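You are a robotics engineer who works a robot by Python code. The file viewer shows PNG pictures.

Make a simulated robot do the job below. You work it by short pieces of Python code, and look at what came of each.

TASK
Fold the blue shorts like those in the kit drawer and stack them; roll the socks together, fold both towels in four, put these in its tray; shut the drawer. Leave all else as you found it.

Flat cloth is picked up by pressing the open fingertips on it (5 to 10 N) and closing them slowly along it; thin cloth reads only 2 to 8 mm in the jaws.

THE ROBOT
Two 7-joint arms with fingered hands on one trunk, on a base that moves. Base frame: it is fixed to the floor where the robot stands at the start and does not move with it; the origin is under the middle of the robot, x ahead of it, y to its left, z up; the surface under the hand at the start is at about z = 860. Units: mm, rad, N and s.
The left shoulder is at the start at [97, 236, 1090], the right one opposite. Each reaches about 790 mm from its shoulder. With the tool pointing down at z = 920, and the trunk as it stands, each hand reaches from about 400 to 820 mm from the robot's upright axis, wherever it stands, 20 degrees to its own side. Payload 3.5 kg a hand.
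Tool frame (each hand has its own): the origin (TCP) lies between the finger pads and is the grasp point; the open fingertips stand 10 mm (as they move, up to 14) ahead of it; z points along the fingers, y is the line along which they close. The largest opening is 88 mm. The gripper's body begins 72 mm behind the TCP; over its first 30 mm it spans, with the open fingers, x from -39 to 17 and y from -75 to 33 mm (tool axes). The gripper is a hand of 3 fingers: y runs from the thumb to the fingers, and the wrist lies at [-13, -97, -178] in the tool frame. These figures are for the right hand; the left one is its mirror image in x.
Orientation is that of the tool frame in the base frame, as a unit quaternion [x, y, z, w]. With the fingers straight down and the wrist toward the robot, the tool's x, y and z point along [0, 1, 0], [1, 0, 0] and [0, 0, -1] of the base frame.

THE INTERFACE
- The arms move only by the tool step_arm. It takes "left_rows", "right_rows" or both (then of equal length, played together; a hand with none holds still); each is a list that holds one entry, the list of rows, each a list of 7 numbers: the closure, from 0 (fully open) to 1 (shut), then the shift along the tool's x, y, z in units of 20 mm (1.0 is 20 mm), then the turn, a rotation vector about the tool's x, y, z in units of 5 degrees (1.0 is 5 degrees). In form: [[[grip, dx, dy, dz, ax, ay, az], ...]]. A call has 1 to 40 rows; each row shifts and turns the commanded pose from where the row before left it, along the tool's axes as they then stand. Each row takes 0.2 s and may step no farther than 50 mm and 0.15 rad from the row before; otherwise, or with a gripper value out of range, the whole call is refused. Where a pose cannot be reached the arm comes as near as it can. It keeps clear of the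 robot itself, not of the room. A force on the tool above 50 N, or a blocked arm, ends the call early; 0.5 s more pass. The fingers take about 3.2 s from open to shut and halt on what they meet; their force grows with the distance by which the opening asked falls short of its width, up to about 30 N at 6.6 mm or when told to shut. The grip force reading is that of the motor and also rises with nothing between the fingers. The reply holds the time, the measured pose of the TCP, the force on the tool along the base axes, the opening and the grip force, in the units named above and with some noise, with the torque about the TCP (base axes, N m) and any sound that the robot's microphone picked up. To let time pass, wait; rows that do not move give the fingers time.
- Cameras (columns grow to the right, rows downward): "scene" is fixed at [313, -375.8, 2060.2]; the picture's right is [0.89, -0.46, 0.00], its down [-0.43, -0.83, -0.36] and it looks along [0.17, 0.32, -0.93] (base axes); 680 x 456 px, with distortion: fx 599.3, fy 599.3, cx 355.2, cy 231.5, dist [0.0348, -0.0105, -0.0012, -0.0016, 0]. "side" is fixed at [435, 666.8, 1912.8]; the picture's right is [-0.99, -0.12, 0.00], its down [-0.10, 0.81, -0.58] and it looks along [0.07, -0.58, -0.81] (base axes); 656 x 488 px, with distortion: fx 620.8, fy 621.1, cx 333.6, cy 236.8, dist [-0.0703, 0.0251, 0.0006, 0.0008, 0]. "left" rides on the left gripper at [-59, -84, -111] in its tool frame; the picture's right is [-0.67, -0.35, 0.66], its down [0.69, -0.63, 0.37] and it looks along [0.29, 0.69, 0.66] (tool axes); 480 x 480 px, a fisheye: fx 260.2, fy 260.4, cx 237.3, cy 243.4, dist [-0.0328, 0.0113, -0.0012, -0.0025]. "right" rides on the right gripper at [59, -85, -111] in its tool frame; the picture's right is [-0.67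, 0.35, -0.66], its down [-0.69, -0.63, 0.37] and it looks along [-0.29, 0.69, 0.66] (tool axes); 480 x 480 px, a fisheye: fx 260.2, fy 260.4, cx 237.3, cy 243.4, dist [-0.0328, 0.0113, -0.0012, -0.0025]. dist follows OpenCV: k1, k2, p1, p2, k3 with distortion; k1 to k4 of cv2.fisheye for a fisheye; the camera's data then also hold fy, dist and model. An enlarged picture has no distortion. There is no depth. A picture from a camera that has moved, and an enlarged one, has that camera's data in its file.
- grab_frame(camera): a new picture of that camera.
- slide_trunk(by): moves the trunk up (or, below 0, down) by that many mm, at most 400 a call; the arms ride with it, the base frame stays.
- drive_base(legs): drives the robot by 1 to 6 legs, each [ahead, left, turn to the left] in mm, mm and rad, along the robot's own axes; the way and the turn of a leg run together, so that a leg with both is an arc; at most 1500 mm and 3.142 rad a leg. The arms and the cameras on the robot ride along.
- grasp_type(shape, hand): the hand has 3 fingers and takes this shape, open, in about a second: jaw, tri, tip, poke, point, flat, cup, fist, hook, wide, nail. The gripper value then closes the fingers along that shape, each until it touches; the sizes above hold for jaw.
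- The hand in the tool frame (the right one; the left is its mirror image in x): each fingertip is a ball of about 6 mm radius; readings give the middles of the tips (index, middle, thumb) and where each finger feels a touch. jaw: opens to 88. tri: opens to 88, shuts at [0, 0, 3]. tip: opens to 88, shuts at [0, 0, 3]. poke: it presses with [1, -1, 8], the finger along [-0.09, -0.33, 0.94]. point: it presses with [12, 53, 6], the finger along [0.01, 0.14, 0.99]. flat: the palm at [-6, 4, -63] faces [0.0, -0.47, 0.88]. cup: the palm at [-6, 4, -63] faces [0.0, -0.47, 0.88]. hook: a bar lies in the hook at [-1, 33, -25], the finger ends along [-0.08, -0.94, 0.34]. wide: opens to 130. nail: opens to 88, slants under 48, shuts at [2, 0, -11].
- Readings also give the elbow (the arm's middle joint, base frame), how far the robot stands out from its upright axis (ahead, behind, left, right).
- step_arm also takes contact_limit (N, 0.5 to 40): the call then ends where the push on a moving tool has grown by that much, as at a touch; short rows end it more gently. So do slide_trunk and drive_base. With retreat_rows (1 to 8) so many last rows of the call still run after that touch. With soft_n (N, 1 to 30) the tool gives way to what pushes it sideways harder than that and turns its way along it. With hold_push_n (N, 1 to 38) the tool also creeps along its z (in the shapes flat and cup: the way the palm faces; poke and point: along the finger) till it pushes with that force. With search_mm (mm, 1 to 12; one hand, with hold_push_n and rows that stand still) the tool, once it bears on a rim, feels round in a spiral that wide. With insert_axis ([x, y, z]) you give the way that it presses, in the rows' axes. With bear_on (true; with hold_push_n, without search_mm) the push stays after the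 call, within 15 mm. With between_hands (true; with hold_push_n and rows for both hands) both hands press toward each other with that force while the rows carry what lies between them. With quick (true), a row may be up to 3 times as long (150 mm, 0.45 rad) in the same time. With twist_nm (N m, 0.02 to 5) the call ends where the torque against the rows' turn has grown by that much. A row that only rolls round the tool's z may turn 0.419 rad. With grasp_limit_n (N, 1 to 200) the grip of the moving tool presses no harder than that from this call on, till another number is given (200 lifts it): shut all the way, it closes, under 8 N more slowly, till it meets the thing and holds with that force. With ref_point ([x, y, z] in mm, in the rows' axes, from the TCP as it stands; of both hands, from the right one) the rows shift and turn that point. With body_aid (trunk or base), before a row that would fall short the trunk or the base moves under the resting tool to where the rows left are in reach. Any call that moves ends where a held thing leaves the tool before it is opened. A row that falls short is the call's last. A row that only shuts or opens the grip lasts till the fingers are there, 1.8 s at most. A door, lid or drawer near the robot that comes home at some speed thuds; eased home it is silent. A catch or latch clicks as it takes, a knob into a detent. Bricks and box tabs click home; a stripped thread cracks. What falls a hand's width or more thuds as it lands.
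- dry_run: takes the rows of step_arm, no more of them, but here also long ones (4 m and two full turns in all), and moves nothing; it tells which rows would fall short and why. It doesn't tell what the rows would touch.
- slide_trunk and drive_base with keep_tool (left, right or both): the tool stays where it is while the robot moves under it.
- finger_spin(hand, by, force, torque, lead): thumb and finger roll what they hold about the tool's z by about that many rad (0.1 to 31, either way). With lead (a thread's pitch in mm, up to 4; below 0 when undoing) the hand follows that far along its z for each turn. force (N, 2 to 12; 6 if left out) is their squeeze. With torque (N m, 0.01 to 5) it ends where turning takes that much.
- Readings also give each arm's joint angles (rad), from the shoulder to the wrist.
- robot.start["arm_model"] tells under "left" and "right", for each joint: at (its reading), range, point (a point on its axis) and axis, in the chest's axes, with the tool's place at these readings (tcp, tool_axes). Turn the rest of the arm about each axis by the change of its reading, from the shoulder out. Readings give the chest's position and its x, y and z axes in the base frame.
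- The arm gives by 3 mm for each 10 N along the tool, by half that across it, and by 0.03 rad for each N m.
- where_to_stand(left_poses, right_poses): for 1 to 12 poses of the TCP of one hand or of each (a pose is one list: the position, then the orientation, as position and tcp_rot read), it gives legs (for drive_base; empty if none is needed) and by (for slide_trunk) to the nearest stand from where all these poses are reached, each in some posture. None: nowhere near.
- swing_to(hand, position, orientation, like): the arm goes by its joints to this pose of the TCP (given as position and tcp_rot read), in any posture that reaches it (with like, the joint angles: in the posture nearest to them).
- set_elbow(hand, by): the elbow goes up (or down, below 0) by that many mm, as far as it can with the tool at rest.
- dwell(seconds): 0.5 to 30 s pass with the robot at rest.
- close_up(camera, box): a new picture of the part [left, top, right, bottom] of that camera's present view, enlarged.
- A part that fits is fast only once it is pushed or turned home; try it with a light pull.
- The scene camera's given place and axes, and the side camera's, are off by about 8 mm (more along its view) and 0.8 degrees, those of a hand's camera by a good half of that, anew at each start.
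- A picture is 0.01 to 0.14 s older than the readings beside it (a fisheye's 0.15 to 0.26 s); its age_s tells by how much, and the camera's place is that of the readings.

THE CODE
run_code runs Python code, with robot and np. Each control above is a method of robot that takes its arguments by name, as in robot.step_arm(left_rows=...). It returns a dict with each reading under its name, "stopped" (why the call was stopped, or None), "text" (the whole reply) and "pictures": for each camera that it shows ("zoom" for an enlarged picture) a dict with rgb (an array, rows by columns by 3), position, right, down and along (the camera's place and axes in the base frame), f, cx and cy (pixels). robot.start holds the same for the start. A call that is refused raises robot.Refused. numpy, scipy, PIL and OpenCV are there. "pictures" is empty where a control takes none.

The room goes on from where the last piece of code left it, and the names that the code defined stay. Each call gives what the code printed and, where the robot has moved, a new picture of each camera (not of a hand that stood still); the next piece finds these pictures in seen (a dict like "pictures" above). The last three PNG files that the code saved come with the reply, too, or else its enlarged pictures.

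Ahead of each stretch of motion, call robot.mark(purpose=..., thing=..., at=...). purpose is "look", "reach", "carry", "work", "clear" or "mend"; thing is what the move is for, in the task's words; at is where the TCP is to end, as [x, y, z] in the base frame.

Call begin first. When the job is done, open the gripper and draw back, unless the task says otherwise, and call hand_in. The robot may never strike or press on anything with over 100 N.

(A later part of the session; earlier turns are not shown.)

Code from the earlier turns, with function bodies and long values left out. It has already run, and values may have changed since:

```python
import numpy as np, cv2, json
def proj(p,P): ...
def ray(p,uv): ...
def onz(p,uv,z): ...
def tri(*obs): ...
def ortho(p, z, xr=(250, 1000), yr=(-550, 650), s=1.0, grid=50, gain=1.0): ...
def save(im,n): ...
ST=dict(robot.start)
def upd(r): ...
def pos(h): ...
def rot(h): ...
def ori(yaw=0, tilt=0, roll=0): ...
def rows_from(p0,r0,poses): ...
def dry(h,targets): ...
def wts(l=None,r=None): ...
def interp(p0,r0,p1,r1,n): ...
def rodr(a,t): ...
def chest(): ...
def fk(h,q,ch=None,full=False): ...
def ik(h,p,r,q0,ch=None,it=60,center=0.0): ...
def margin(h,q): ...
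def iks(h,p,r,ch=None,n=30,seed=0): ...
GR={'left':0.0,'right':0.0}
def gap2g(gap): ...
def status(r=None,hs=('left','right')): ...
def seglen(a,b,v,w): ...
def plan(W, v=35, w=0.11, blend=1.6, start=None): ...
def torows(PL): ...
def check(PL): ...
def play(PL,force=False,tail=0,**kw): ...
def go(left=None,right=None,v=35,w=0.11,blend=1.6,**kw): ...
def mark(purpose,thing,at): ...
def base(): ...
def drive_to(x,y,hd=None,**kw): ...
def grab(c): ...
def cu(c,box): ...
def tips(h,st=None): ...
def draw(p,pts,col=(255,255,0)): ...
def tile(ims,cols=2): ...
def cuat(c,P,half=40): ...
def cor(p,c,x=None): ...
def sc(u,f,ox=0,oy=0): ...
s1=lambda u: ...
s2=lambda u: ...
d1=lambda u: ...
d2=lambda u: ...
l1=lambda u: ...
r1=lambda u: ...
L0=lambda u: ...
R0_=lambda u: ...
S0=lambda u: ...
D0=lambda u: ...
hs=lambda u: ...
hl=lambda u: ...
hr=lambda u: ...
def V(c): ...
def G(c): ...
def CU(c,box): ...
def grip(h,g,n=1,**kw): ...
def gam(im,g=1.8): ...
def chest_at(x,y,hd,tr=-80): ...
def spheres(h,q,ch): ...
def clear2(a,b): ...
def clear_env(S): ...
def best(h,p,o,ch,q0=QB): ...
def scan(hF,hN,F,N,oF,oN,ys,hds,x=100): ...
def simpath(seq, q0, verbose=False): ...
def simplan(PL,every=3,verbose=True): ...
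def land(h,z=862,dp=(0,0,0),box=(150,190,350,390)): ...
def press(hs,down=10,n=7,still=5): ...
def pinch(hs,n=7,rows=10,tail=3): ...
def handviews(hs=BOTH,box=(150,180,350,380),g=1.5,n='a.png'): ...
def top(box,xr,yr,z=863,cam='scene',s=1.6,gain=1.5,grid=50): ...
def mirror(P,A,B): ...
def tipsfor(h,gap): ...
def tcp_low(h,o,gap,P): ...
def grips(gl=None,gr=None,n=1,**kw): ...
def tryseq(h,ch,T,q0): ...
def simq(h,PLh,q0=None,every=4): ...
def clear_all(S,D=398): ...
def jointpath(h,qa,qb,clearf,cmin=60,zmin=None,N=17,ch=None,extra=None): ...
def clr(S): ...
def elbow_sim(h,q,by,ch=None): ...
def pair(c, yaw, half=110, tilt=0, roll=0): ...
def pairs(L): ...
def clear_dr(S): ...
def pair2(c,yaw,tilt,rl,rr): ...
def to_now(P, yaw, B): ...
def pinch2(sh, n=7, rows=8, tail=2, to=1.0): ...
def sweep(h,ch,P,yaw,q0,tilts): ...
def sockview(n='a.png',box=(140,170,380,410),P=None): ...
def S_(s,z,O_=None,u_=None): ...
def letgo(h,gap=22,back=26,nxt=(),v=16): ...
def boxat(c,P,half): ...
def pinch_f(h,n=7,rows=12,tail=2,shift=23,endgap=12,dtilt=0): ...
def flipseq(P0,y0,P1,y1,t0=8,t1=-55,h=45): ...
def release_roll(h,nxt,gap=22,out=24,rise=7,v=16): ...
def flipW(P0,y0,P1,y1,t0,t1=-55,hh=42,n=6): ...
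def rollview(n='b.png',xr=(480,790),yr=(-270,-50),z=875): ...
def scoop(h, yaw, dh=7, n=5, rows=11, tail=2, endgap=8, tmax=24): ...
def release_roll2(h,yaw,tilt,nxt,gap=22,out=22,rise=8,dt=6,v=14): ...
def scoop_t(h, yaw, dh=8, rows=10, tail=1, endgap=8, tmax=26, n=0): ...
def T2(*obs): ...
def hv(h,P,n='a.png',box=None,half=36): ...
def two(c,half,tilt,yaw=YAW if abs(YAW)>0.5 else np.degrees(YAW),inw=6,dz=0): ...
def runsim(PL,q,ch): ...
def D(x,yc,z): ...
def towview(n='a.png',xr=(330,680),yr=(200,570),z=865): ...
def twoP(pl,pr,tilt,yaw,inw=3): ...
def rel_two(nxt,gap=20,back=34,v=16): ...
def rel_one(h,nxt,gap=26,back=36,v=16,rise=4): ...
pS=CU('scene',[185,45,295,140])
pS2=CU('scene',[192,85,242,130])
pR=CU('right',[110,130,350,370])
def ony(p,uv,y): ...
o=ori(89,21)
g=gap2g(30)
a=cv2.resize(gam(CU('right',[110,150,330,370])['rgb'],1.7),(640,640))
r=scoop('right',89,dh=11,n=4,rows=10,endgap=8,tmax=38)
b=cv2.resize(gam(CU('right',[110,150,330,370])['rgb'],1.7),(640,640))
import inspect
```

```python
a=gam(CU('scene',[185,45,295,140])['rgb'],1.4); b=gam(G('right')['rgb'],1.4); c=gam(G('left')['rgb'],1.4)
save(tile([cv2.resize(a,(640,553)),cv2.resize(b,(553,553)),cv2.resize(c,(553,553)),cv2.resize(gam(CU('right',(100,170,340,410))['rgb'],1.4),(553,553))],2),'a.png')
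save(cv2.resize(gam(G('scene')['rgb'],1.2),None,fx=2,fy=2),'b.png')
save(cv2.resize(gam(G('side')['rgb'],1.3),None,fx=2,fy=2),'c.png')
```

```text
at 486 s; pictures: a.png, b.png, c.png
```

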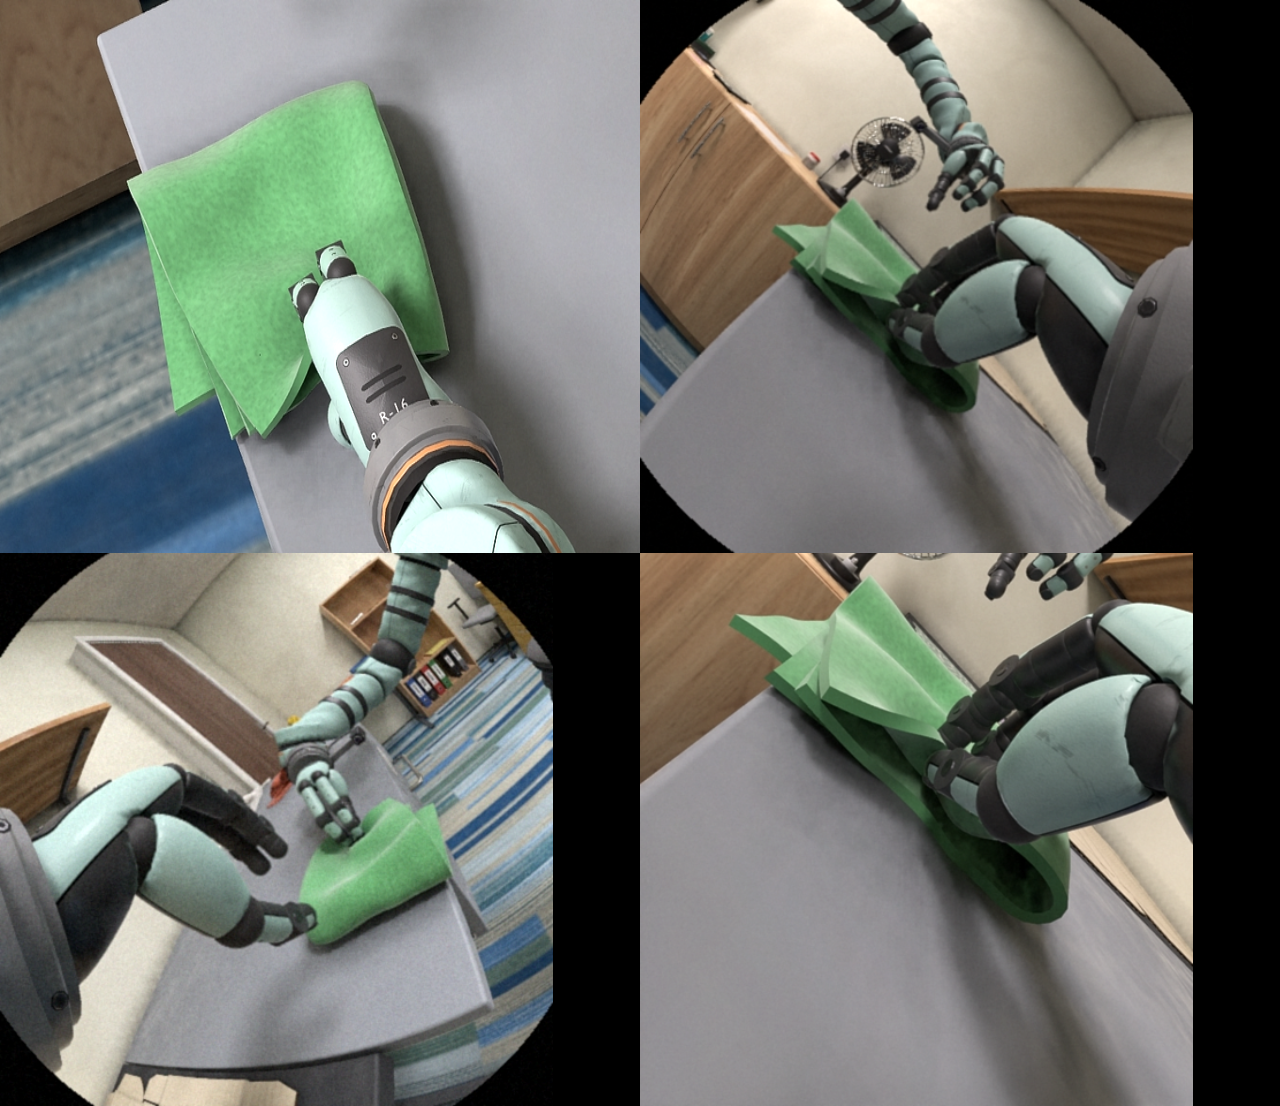

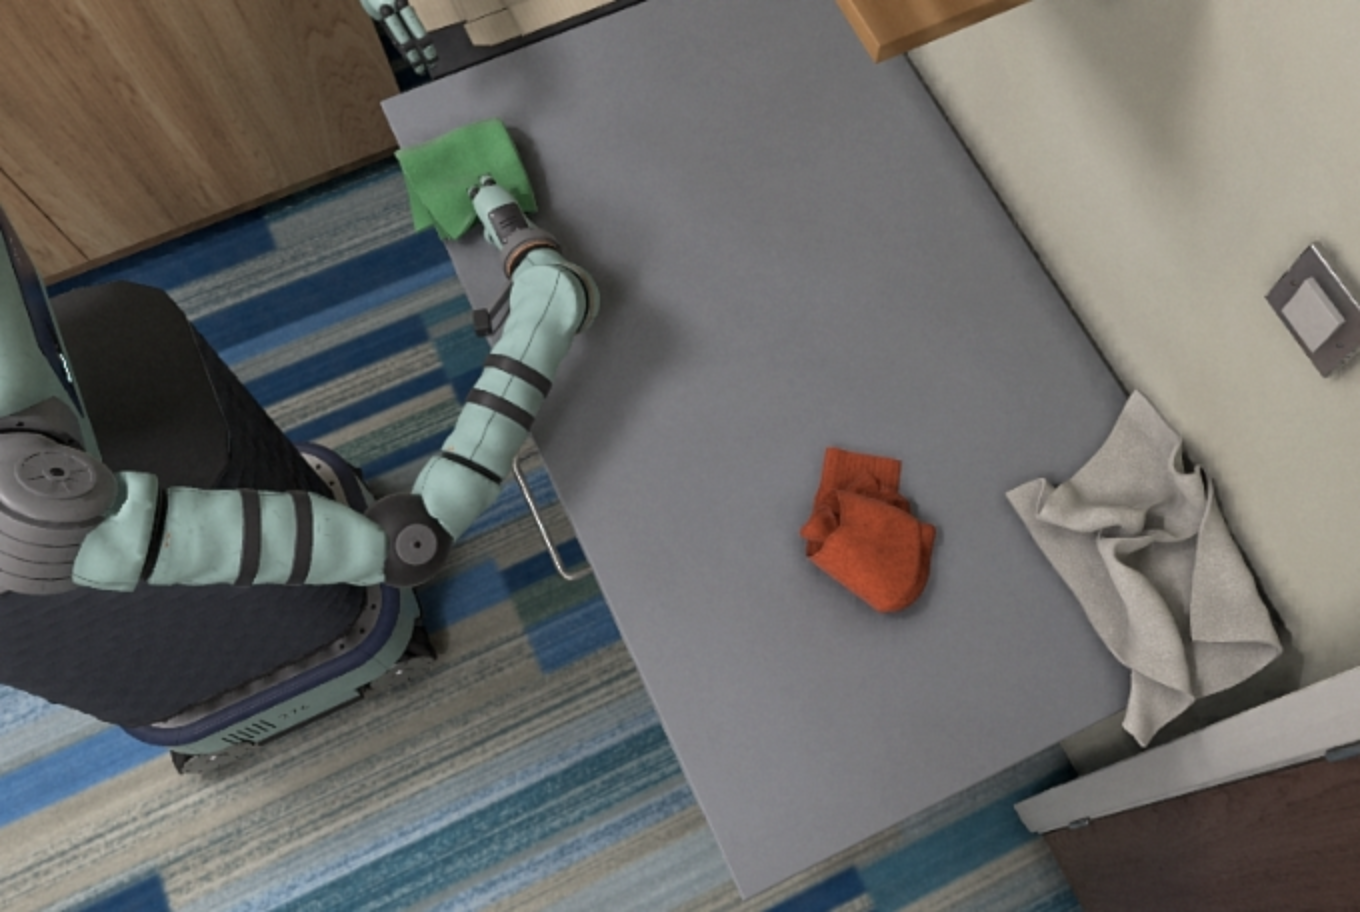

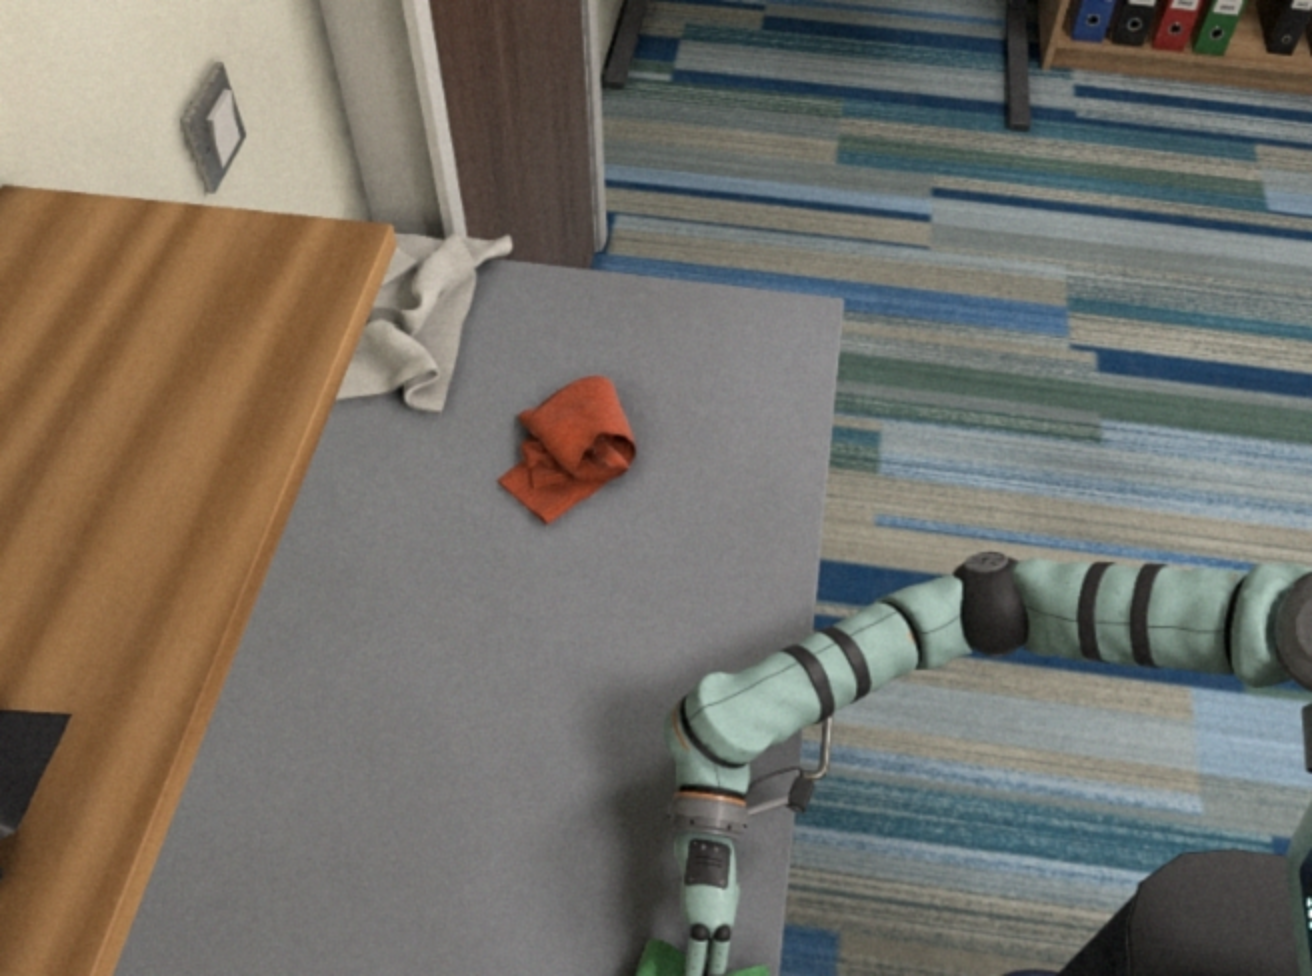

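```python
p=pos('right'); o=rot('right'); tgt=p+[0,10,48]
mark('mend','green towel',tgt)
r=go(right=[(tgt,o,1.0)],v=14,tail=1); status(r,['right'])
a=gam(CU('scene',[185,45,295,140])['rgb'],1.4); b=gam(G('right')['rgb'],1.4); c=gam(CU('left',(200,150,440,390))['rgb'],1.4)
save(tile([cv2.resize(a,(640,553)),cv2.resize(b,(553,553)),cv2.resize(c,(553,553)),cv2.resize(gam(CU('right',(70,170,340,440))['rgb'],1.6),(553,553))],2),'a.png')
```

```text
stopped: None | t 487.3 {"right joints allow a turn about the tool's z of": [0.524, -3.491]}
right p [430.4, 427.0, 922.7] F [-1.2, 0.5, -3.3] gap 4.4 gf 29.3 q [1.15, 0.56, -0.69, 1.36, 2.35, -1.1, -0.79] el [209.0, 69.0, 960.0]
base [-128.4, 404.7, -0.034] trunk [-174.0, 281.0]
at 487 s; pictures: scene, right, side, a.png
```

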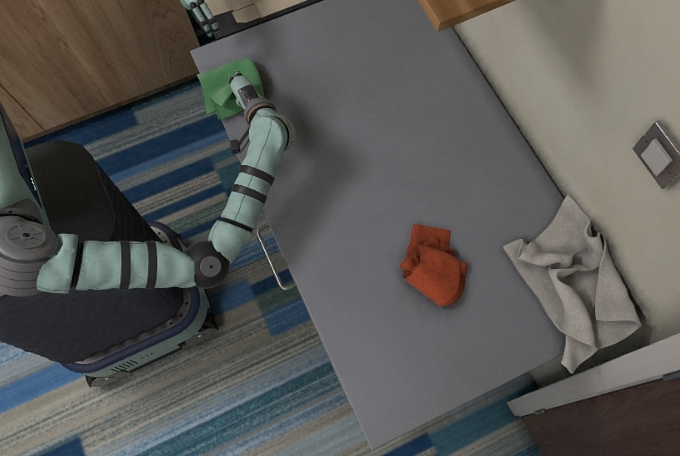

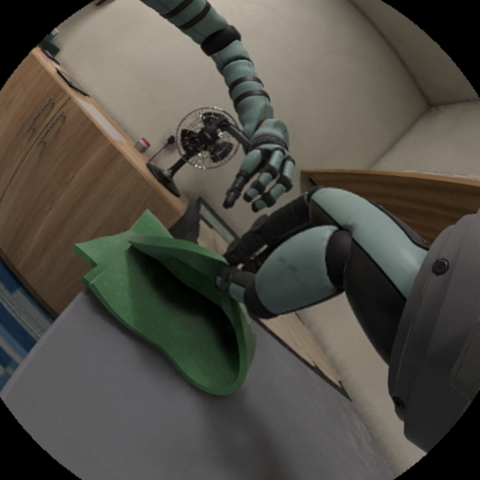

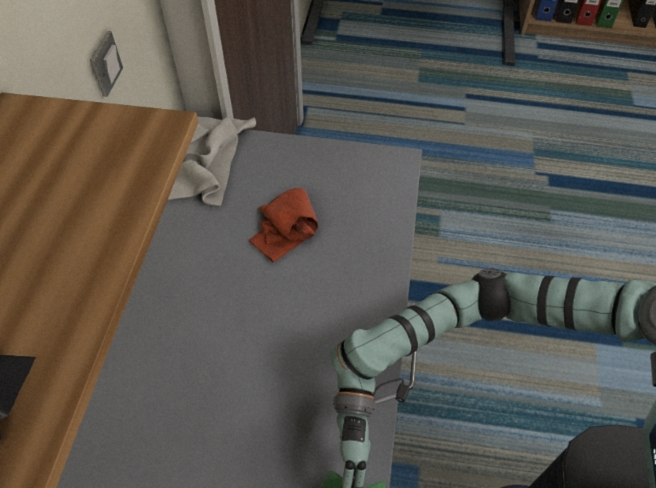

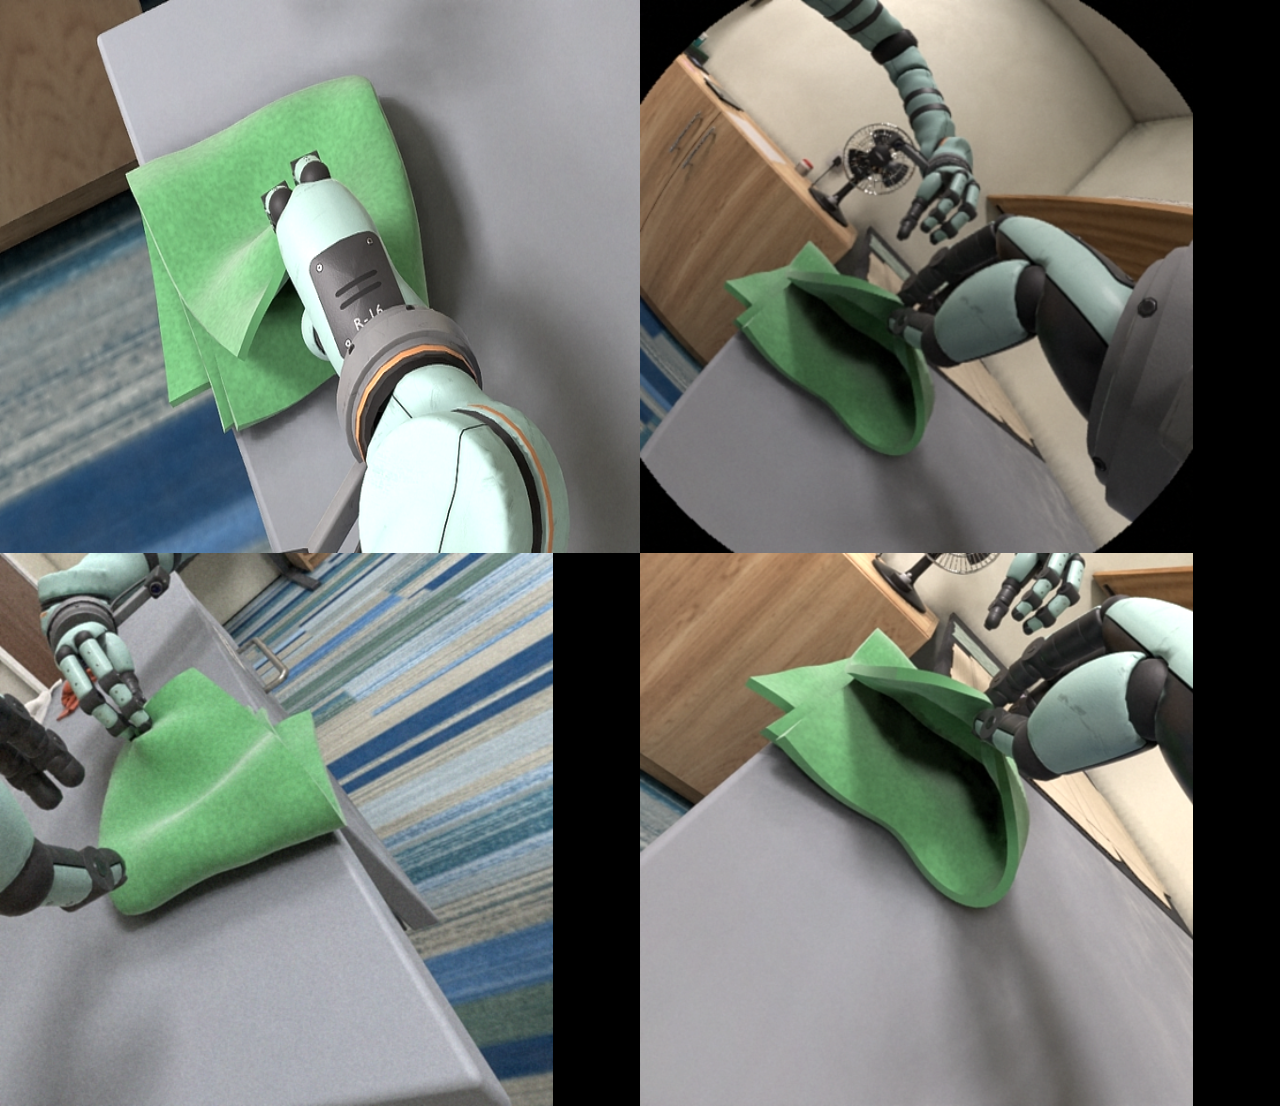

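```python
a=gam(CU('right',(60,215,160,315))['rgb'],1.5); b=gam(CU('scene',[195,85,245,130])['rgb'],1.3); c=gam(CU('left',(280,200,370,290))['rgb'],1.4); d=gam(CU('right',(100,270,260,410))['rgb'],2.0)
save(tile([cv2.resize(x,(620,620)) for x in (a,b,c,d)],2),'a.png')
```

```text
at 487 s; pictures: a.png
```

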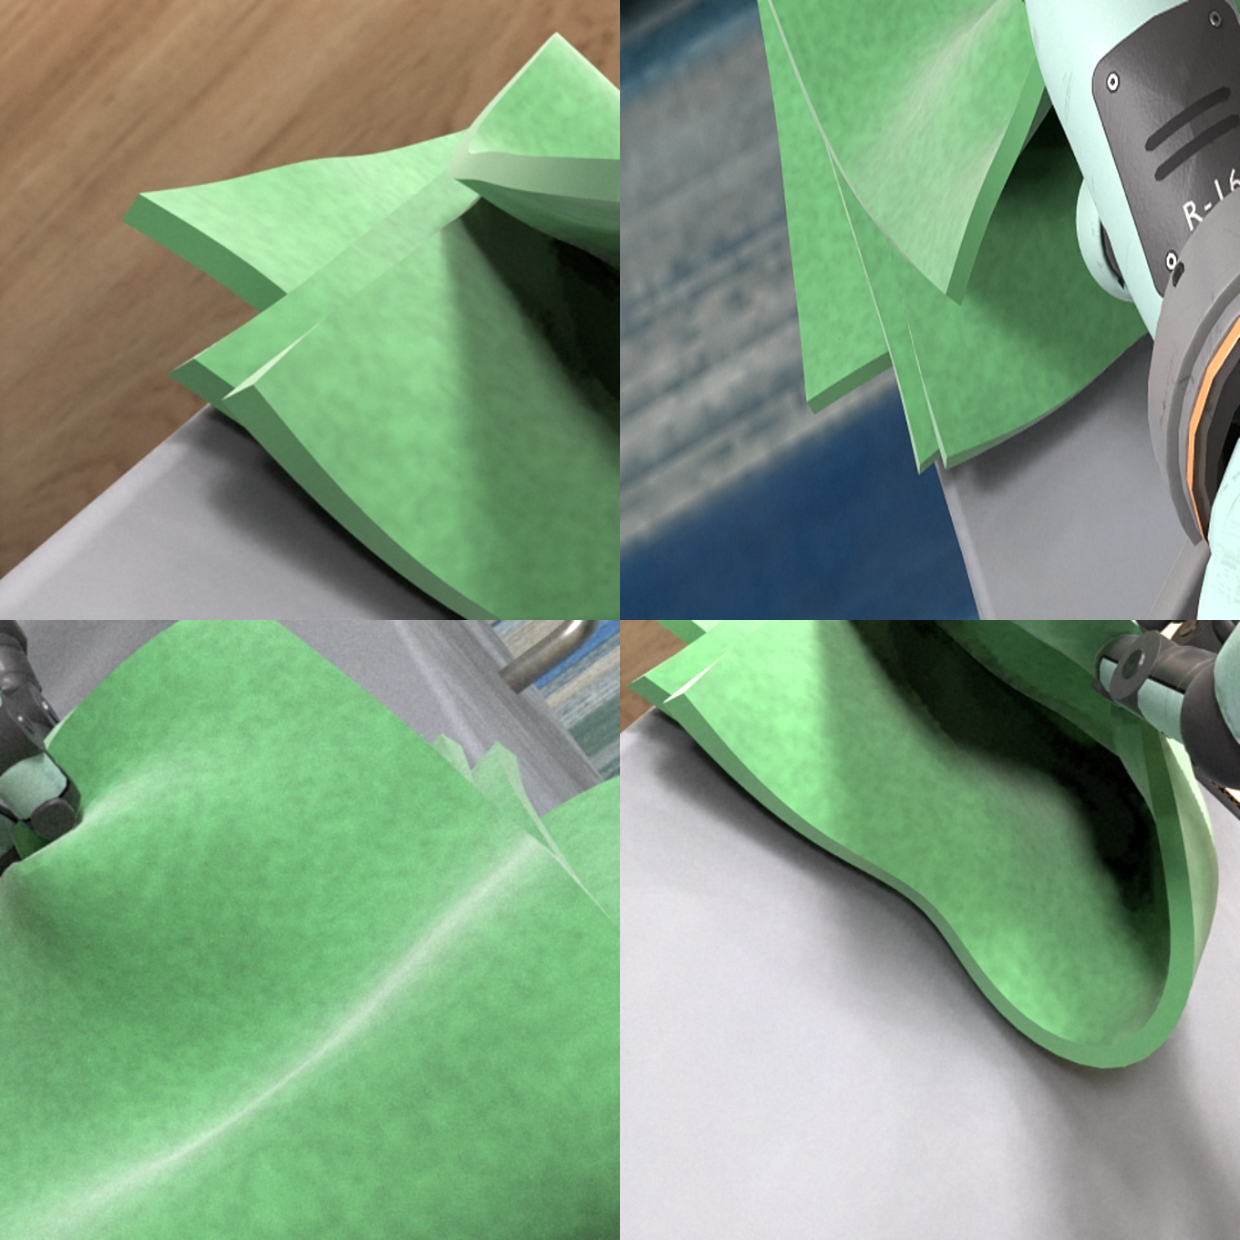

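```python
pr=CU('right',(70,250,260,410)); ps=CU('scene',[195,70,275,135])
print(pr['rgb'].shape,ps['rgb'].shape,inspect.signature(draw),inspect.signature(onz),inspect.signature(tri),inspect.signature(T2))
save(cv2.resize(gam(pr['rgb'],1.8),None,fx=2,fy=2),'a.png'); save(cv2.resize(gam(ps['rgb'],1.4),None,fx=2,fy=2),'b.png')
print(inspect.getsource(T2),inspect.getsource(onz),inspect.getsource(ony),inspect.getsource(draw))
```

```text
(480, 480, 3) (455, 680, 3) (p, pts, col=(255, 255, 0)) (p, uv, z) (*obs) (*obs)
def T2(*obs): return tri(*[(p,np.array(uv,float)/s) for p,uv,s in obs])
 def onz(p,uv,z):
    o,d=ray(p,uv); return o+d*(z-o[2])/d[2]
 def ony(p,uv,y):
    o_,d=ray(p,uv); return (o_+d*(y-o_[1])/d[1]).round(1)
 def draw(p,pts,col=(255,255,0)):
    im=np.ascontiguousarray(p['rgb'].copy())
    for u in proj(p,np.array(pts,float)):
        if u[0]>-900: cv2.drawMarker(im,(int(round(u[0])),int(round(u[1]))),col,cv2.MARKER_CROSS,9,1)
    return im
at 487 s; pictures: a.png, b.png
```

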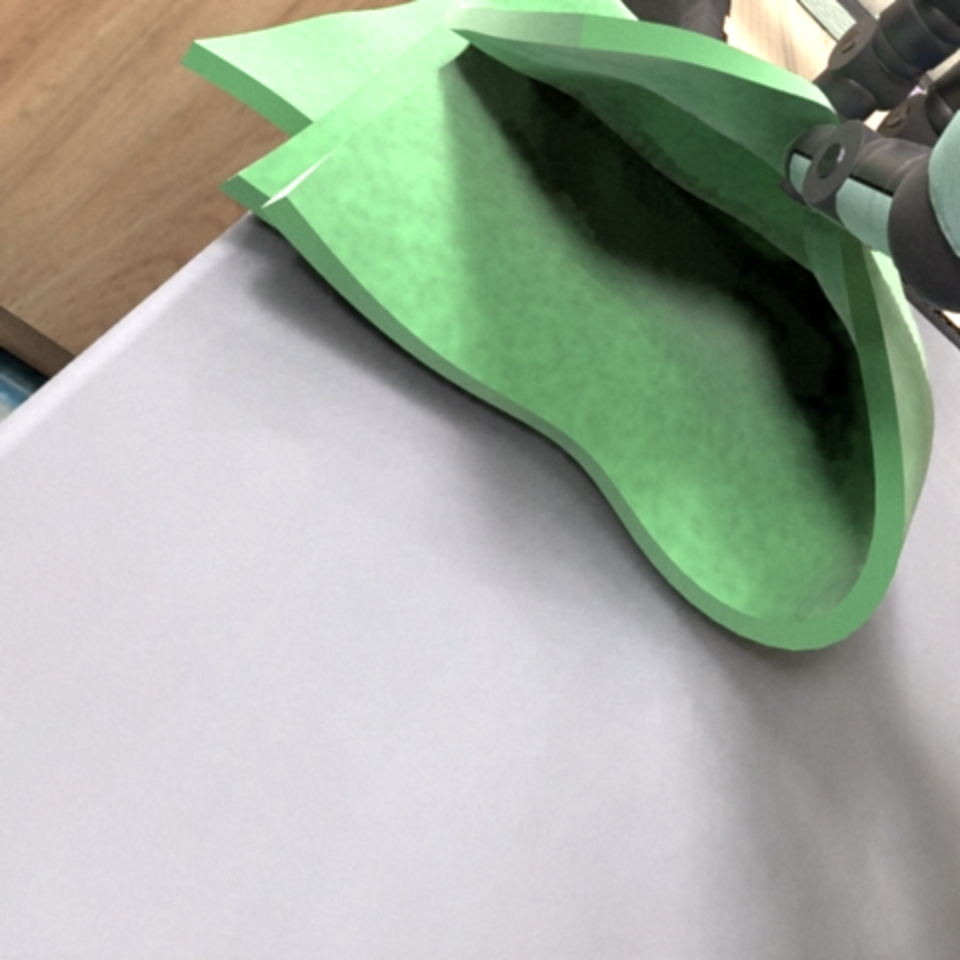

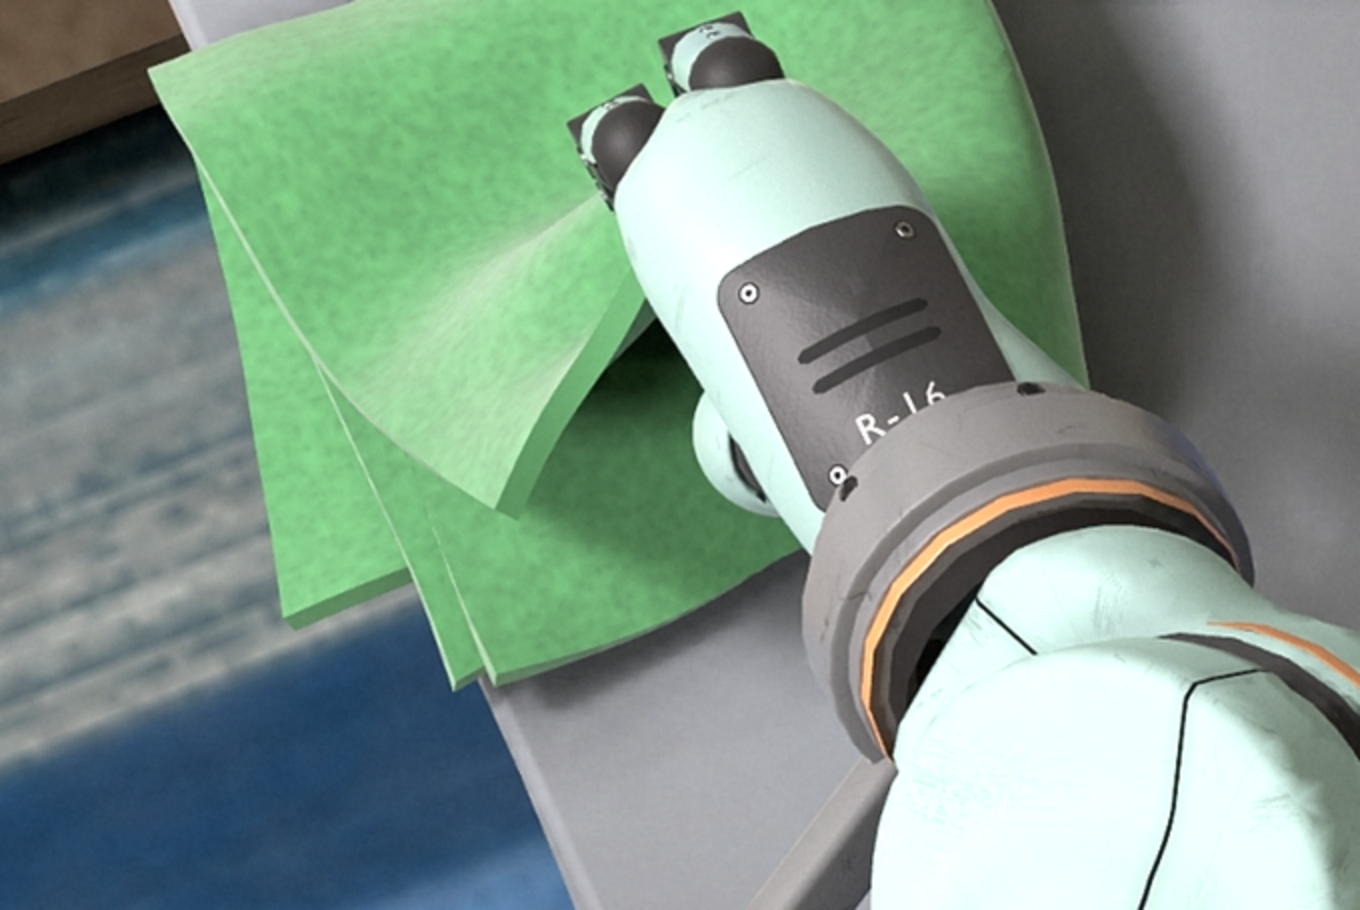

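```python
for n,a,b in [('2nd',(263,207),(498,686)),('3rd',(222,187),(455,691)),('bot',(183,64),(295,628)),('top',(452,30),(517,517))]:
    print(n,T2((pr,a,2),(ps,b,2)))
eR=[(300,255),(360,315),(430,367),(500,412),(560,447),(600,495),(650,565),(720,627),(800,650)]
eS=np.array([(498,686),(580,664),(660,632),(740,588),(805,550)],float)
for u in eR:
    out=[]
    for z in (860,865,870,875,880):
        P=onz(pr,np.array(u)/2,z); q=proj(ps,P[None])[0]*2
        out.append((P[:2].round().astype(int).tolist(),int(q[0]),int(q[1]-np.interp(q[0],eS[:,0],eS[:,1]))))
    print(u,out)
print(pr['position'])
```

```text
2nd (array([372.3, 403.6, 877.4]), [0.3, 0.3])
3rd (array([366.6, 410. , 871.6]), [0.8, 0.8])
bot (array([348.6, 439. , 863.3]), [1.0, 1.0])
top (array([379.1, 409.2, 909. ]), [6.2, 6.2])
(300, 255) [([381, 424], 523, -56), ([381, 417], 530, -37), ([380, 411], 537, -18), ([380, 404], 545, 0), ([379, 397], 552, 19)]
(360, 315) [([394, 421], 599, -49), ([393, 414], 603, -30), ([391, 408], 606, -11), ([390, 401], 610, 7), ([389, 394], 614, 27)]
(430, 367) [([407, 421], 674, -48), ([405, 414], 674, -29), ([403, 407], 675, -10), ([402, 401], 675, 9), ([400, 394], 675, 28)]
(500, 412) [([421, 422], 748, -45), ([418, 415], 745, -26), ([416, 408], 741, -7), ([413, 402], 738, 11), ([411, 395], 735, 31)]
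(560, 447) [([433, 423], 813, -49), ([430, 416], 807, -27), ([427, 410], 800, -7), ([424, 403], 794, 11), ([420, 396], 787, 31)]
(600, 495) [([443, 419], 875, -55), ([439, 413], 866, -32), ([435, 406], 857, -10), ([432, 400], 848, 13), ([428, 393], 838, 36)]
(650, 565) [([455, 413], 959, -54), ([450, 407], 946, -31), ([446, 400], 933, -9), ([442, 394], 919, 13), ([438, 388], 906, 37)]
(720, 627) [([471, 410], 1055, -82), ([466, 404], 1037, -58), ([461, 398], 1020, -34), ([456, 392], 1002, -10), ([451, 386], 984, 14)]
(800, 650) [([491, 417], 1150, -161), ([485, 410], 1129, -133), ([479, 404], 1107, -105), ([473, 397], 1084, -77), ([467, 391], 1062, -49)]
[371.57812138 291.31565783 957.4946847 ]
at 487 s; pictures: none, as the robot has not moved
```

```python
print(tips('right'))
o=ori(90,38)
def fromthumb(T,o,gap): return np.array(T,float)+o.apply([0,gap/2+6,-2])
g=gap2g(44)
mark('mend','green towel',fromthumb((438,413,866.6),o,44))
r=go(right=[((430,421,886),o,1.0)],v=16)
PL=rel_one('right',[(fromthumb((438,380,869),o,44),o,g)],gap=44,back=26,v=14,rise=0)
r=play(PL,tail=1); status(r,['right']); print(tips('right'))
a=gam(CU('scene',[185,45,295,140])['rgb'],1.4)
save(tile([cv2.resize(a,(640,553)),cv2.resize(gam(CU('right',(70,170,340,440))['rgb'],1.6),(553,553))],2),'a.png')
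```

```text
[[426.19083029 438.27353813 926.21571164]
 [439.11222761 427.8354302  924.37903142]
 [427.29386061 426.9394489  924.63086293]]
stopped: None | t 490.6 {'right_touch': [None, None, [2.7, -32.0, 9.6]], "right joints allow a turn about the tool's z of": [0.698, -1.222]}
right p [438.0, 400.4, 887.7] F [-2.1, 2.1, 0.6] gap 43.5 gf 0.0 q [1.09, 0.55, -0.64, 1.26, 2.42, -1.22, -0.89] el [200.0, 69.0, 945.0]
base [-128.4, 404.7, -0.034] trunk [-174.0, 281.0]
[[433.25435654 424.06693112 902.42023232]
 [446.85351415 423.77087447 901.94561384]
 [438.44866657 379.78990796 868.76530158]]
at 491 s; pictures: scene, right, side, a.png
```

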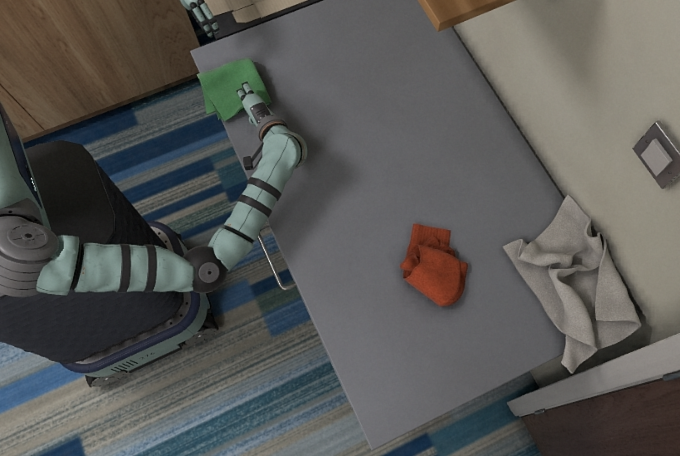

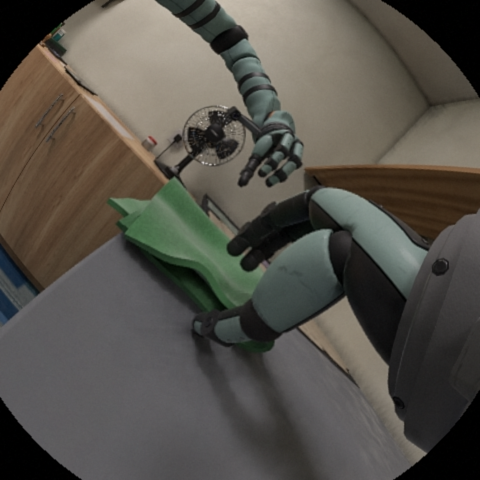

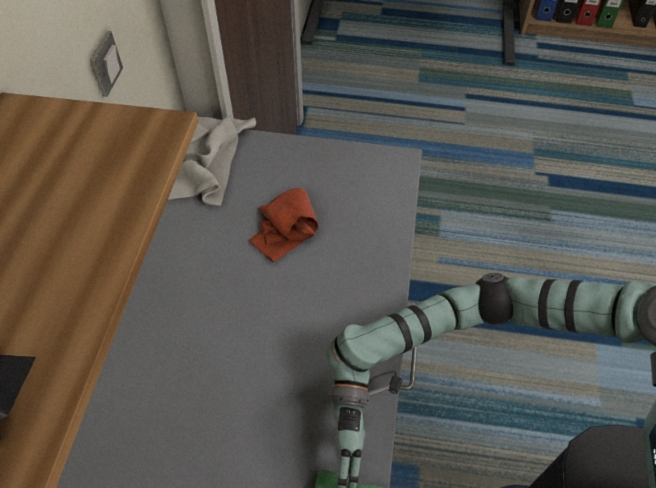

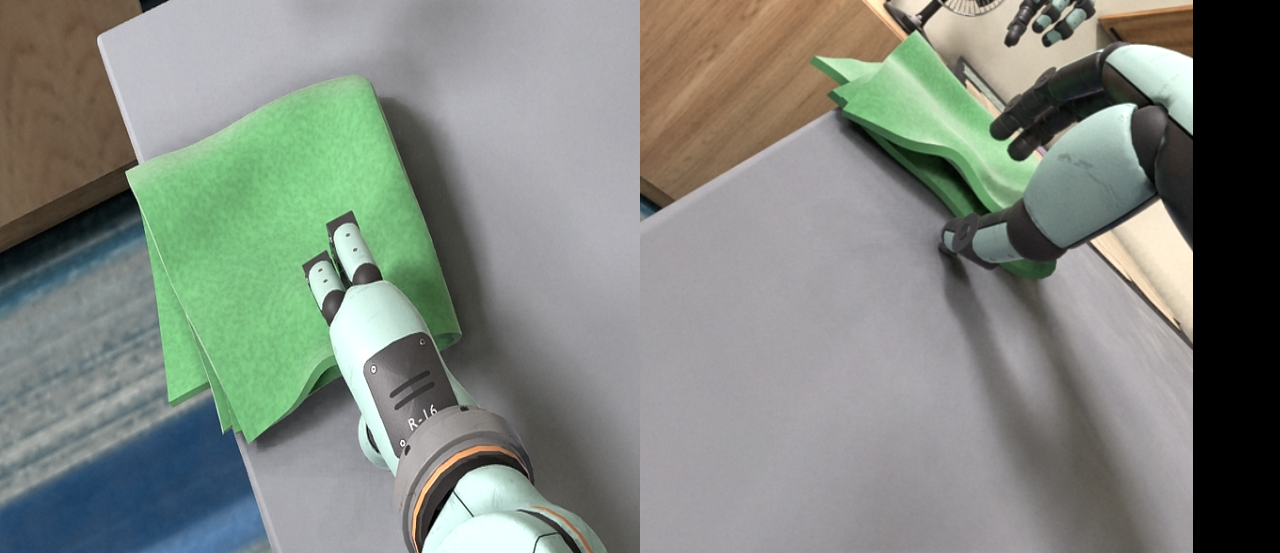

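```python
pr=CU('right',(130,230,270,370)); ps=CU('scene',[195,70,275,135])
im=draw(pr,[tips('right')[2]]+[[x,y,860] for x in (400,420,440,460) for y in (390,400,410)])
save(cv2.resize(gam(im,2.0),None,fx=2,fy=2),'a.png')
```

```text
at 491 s; pictures: a.png
```

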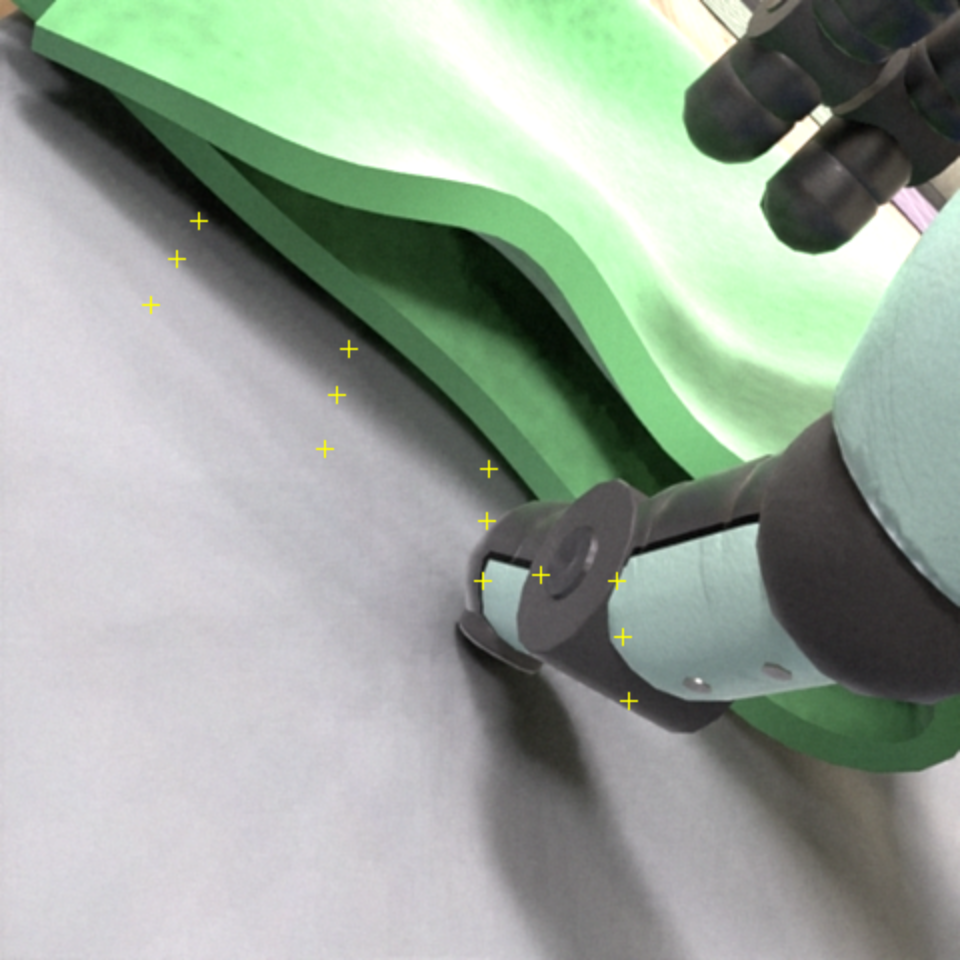

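```python
o=ori(90,38); g=GR['right']
mark('mend','green towel',fromthumb((421,413,868.7),o,44))
r=go(right=[(fromthumb((422,392,868.9),o,44),o,g),(fromthumb((421,413,868.7),o,44),o,g)],v=9,tail=1); status(r,['right']); print(tips('right'))
pr=CU('right',(130,230,270,370))
a=gam(CU('scene',[185,45,295,140])['rgb'],1.4)
save(tile([cv2.resize(a,(640,553)),cv2.resize(gam(pr['rgb'],2.0),(553,553))],2),'a.png')
```

```text
stopped: None | t 492.4 {'right_touch': [None, None, [4.5, -31.9, 10.1]], "right joints allow a turn about the tool's z of": [0.524, -3.491]}
right p [421.0, 434.0, 887.6] F [-1.3, -1.3, 1.0] gap 43.9 gf 0.1 q [1.1, 0.52, -0.7, 1.33, 2.34, -1.1, -0.86] el [200.0, 77.0, 942.0]
base [-128.4, 404.7, -0.034] trunk [-174.0, 281.0]
[[416.25430921 457.67651182 902.30480217]
 [429.85346741 457.38017305 901.83037676]
 [420.3487879  413.65334965 868.00485411]]
at 492 s; pictures: scene, right, side, a.png
```

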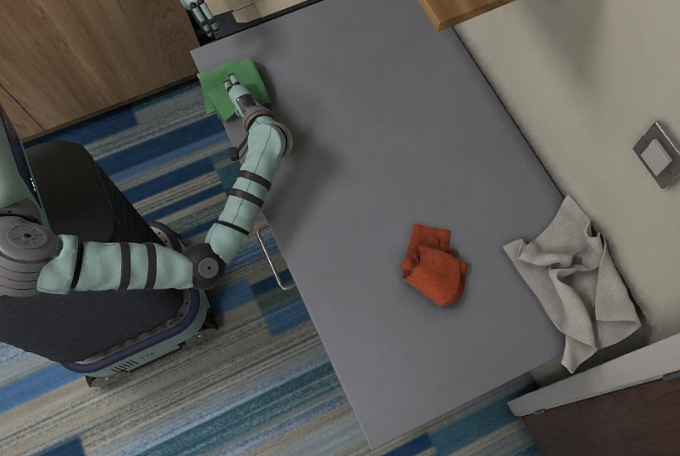

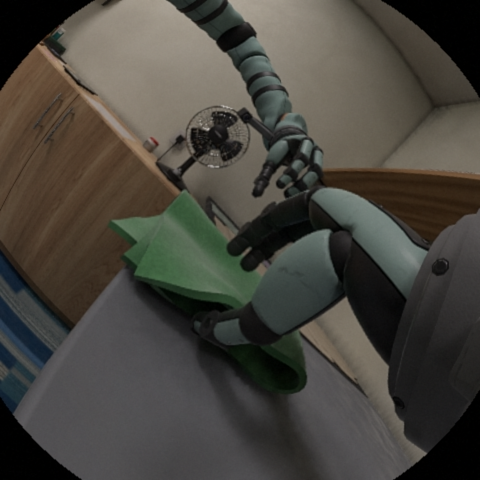

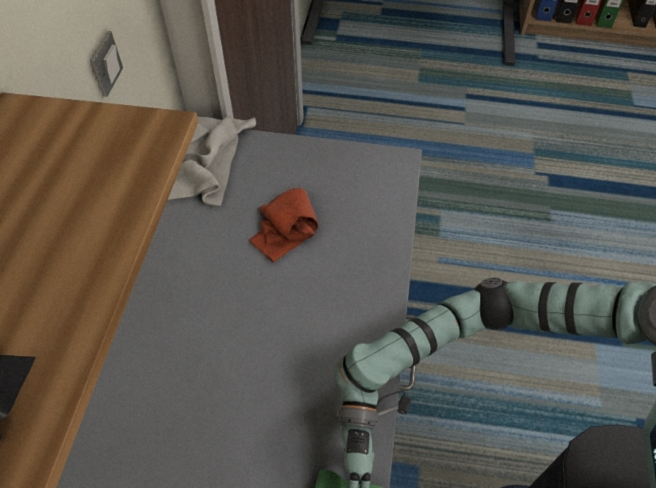

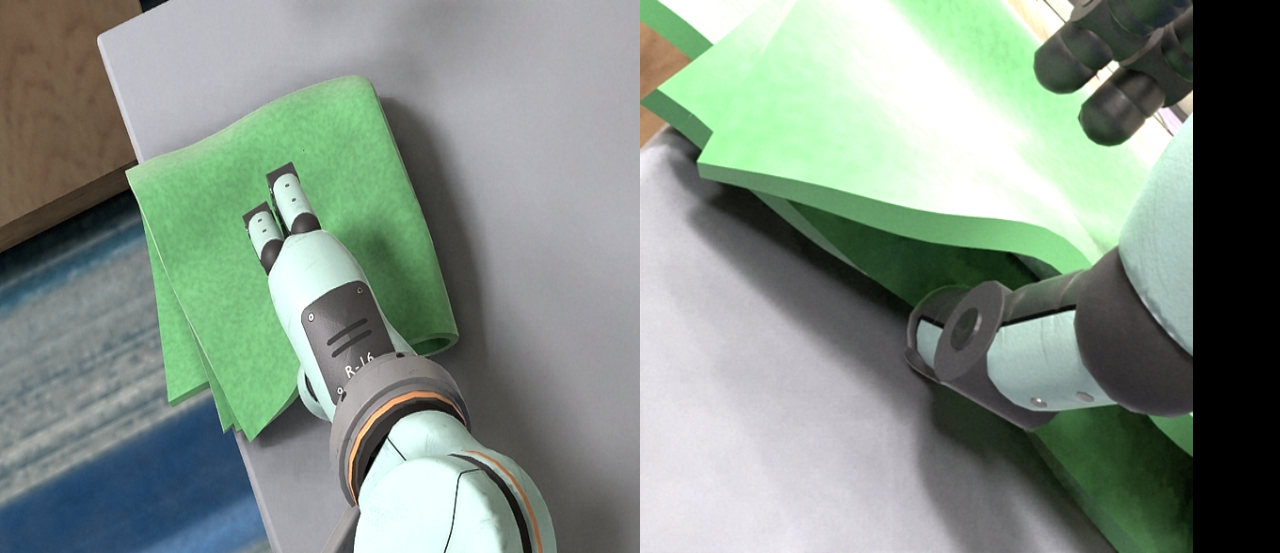

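```python
pr=CU('right',(140,260,310,410))
save(cv2.resize(gam(pr['rgb'],2.4),None,fx=2,fy=2),'a.png')
```

```text
at 492 s; pictures: a.png
```

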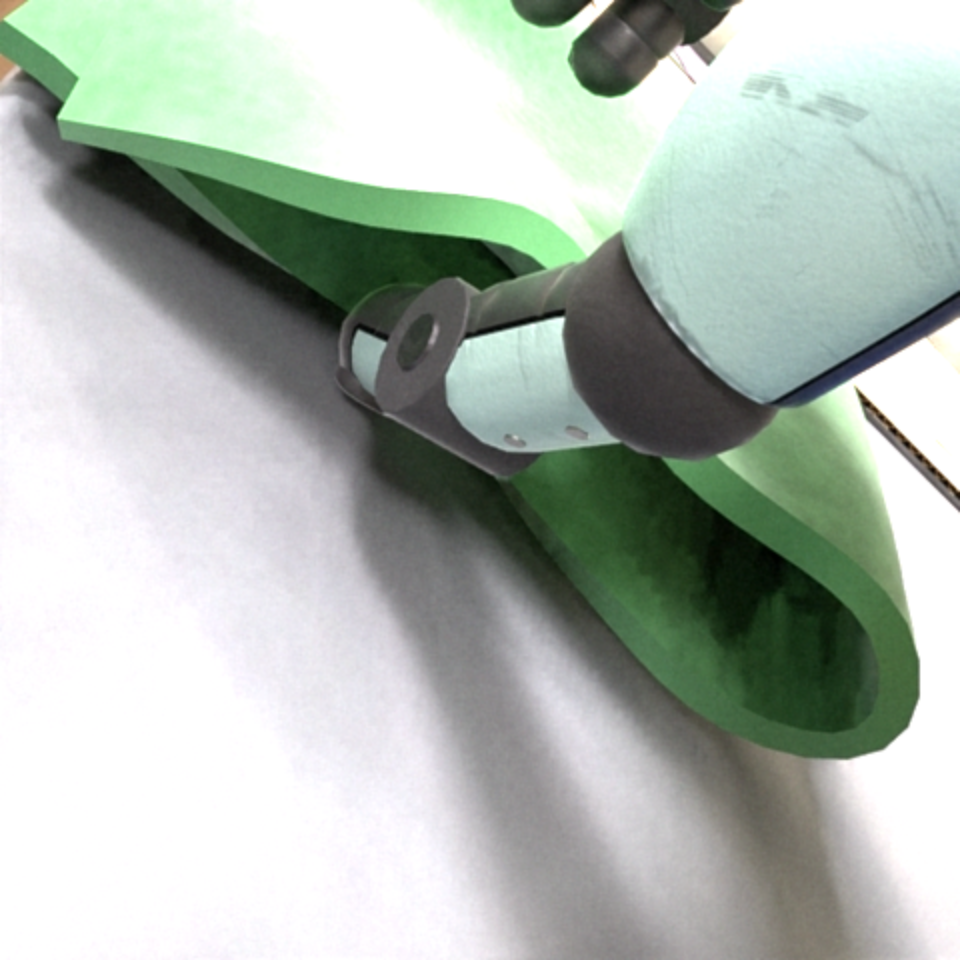

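```python
T=np.array([421,414.5,868.3]); PL=[]
Gs=[40,36,32,28,24,21,18,15,12,10,8,7,7,7]; ts=[38,38,37,36,34,32,29,25,21,18,16,15,15,15]
for i,(G_,t) in enumerate(zip(Gs,ts)):
    o=ori(90,t); gcmd=gap2g(max(Gs[min(i+1,len(Gs)-1)],7)) if i<11 else 1.0
    PL.append((fromthumb(T,o,G_),o,float(gcmd)))
mark('mend','green towel',PL[-1][0])
r=play({'right':PL},tail=3,hold_push_n=4); status(r,['right']); print(tips('right'))
pr=CU('right',(110,230,310,410))
a=gam(CU('scene',[185,45,295,140])['rgb'],1.4)
save(tile([cv2.resize(a,(640,553)),cv2.resize(gam(pr['rgb'],2.0),(553,553))],2),'a.png')
```

```text
stopped: None | t 496.2 {'left_mean force': [1.02, -1.33, 1.22], 'right_mean force': [-1.83, 2.21, 7.1], "right joints allow a turn about the tool's z of": [2.443, -1.222]}
right p [421.0, 424.1, 879.2] F [-0.2, 2.2, 6.0] gap 5.1 gf 30.1 q [1.32, 0.6, -0.92, 1.36, 2.15, -1.18, -0.51] el [230.0, 78.0, 1003.0]
base [-128.4, 404.7, -0.034] trunk [-174.0, 281.0]
[[416.79649073 434.37024173 878.82231675]
 [431.89779368 430.29564637 878.91354069]
 [419.99507279 417.46024651 875.81713215]]
at 496 s; pictures: scene, right, side, a.png
```

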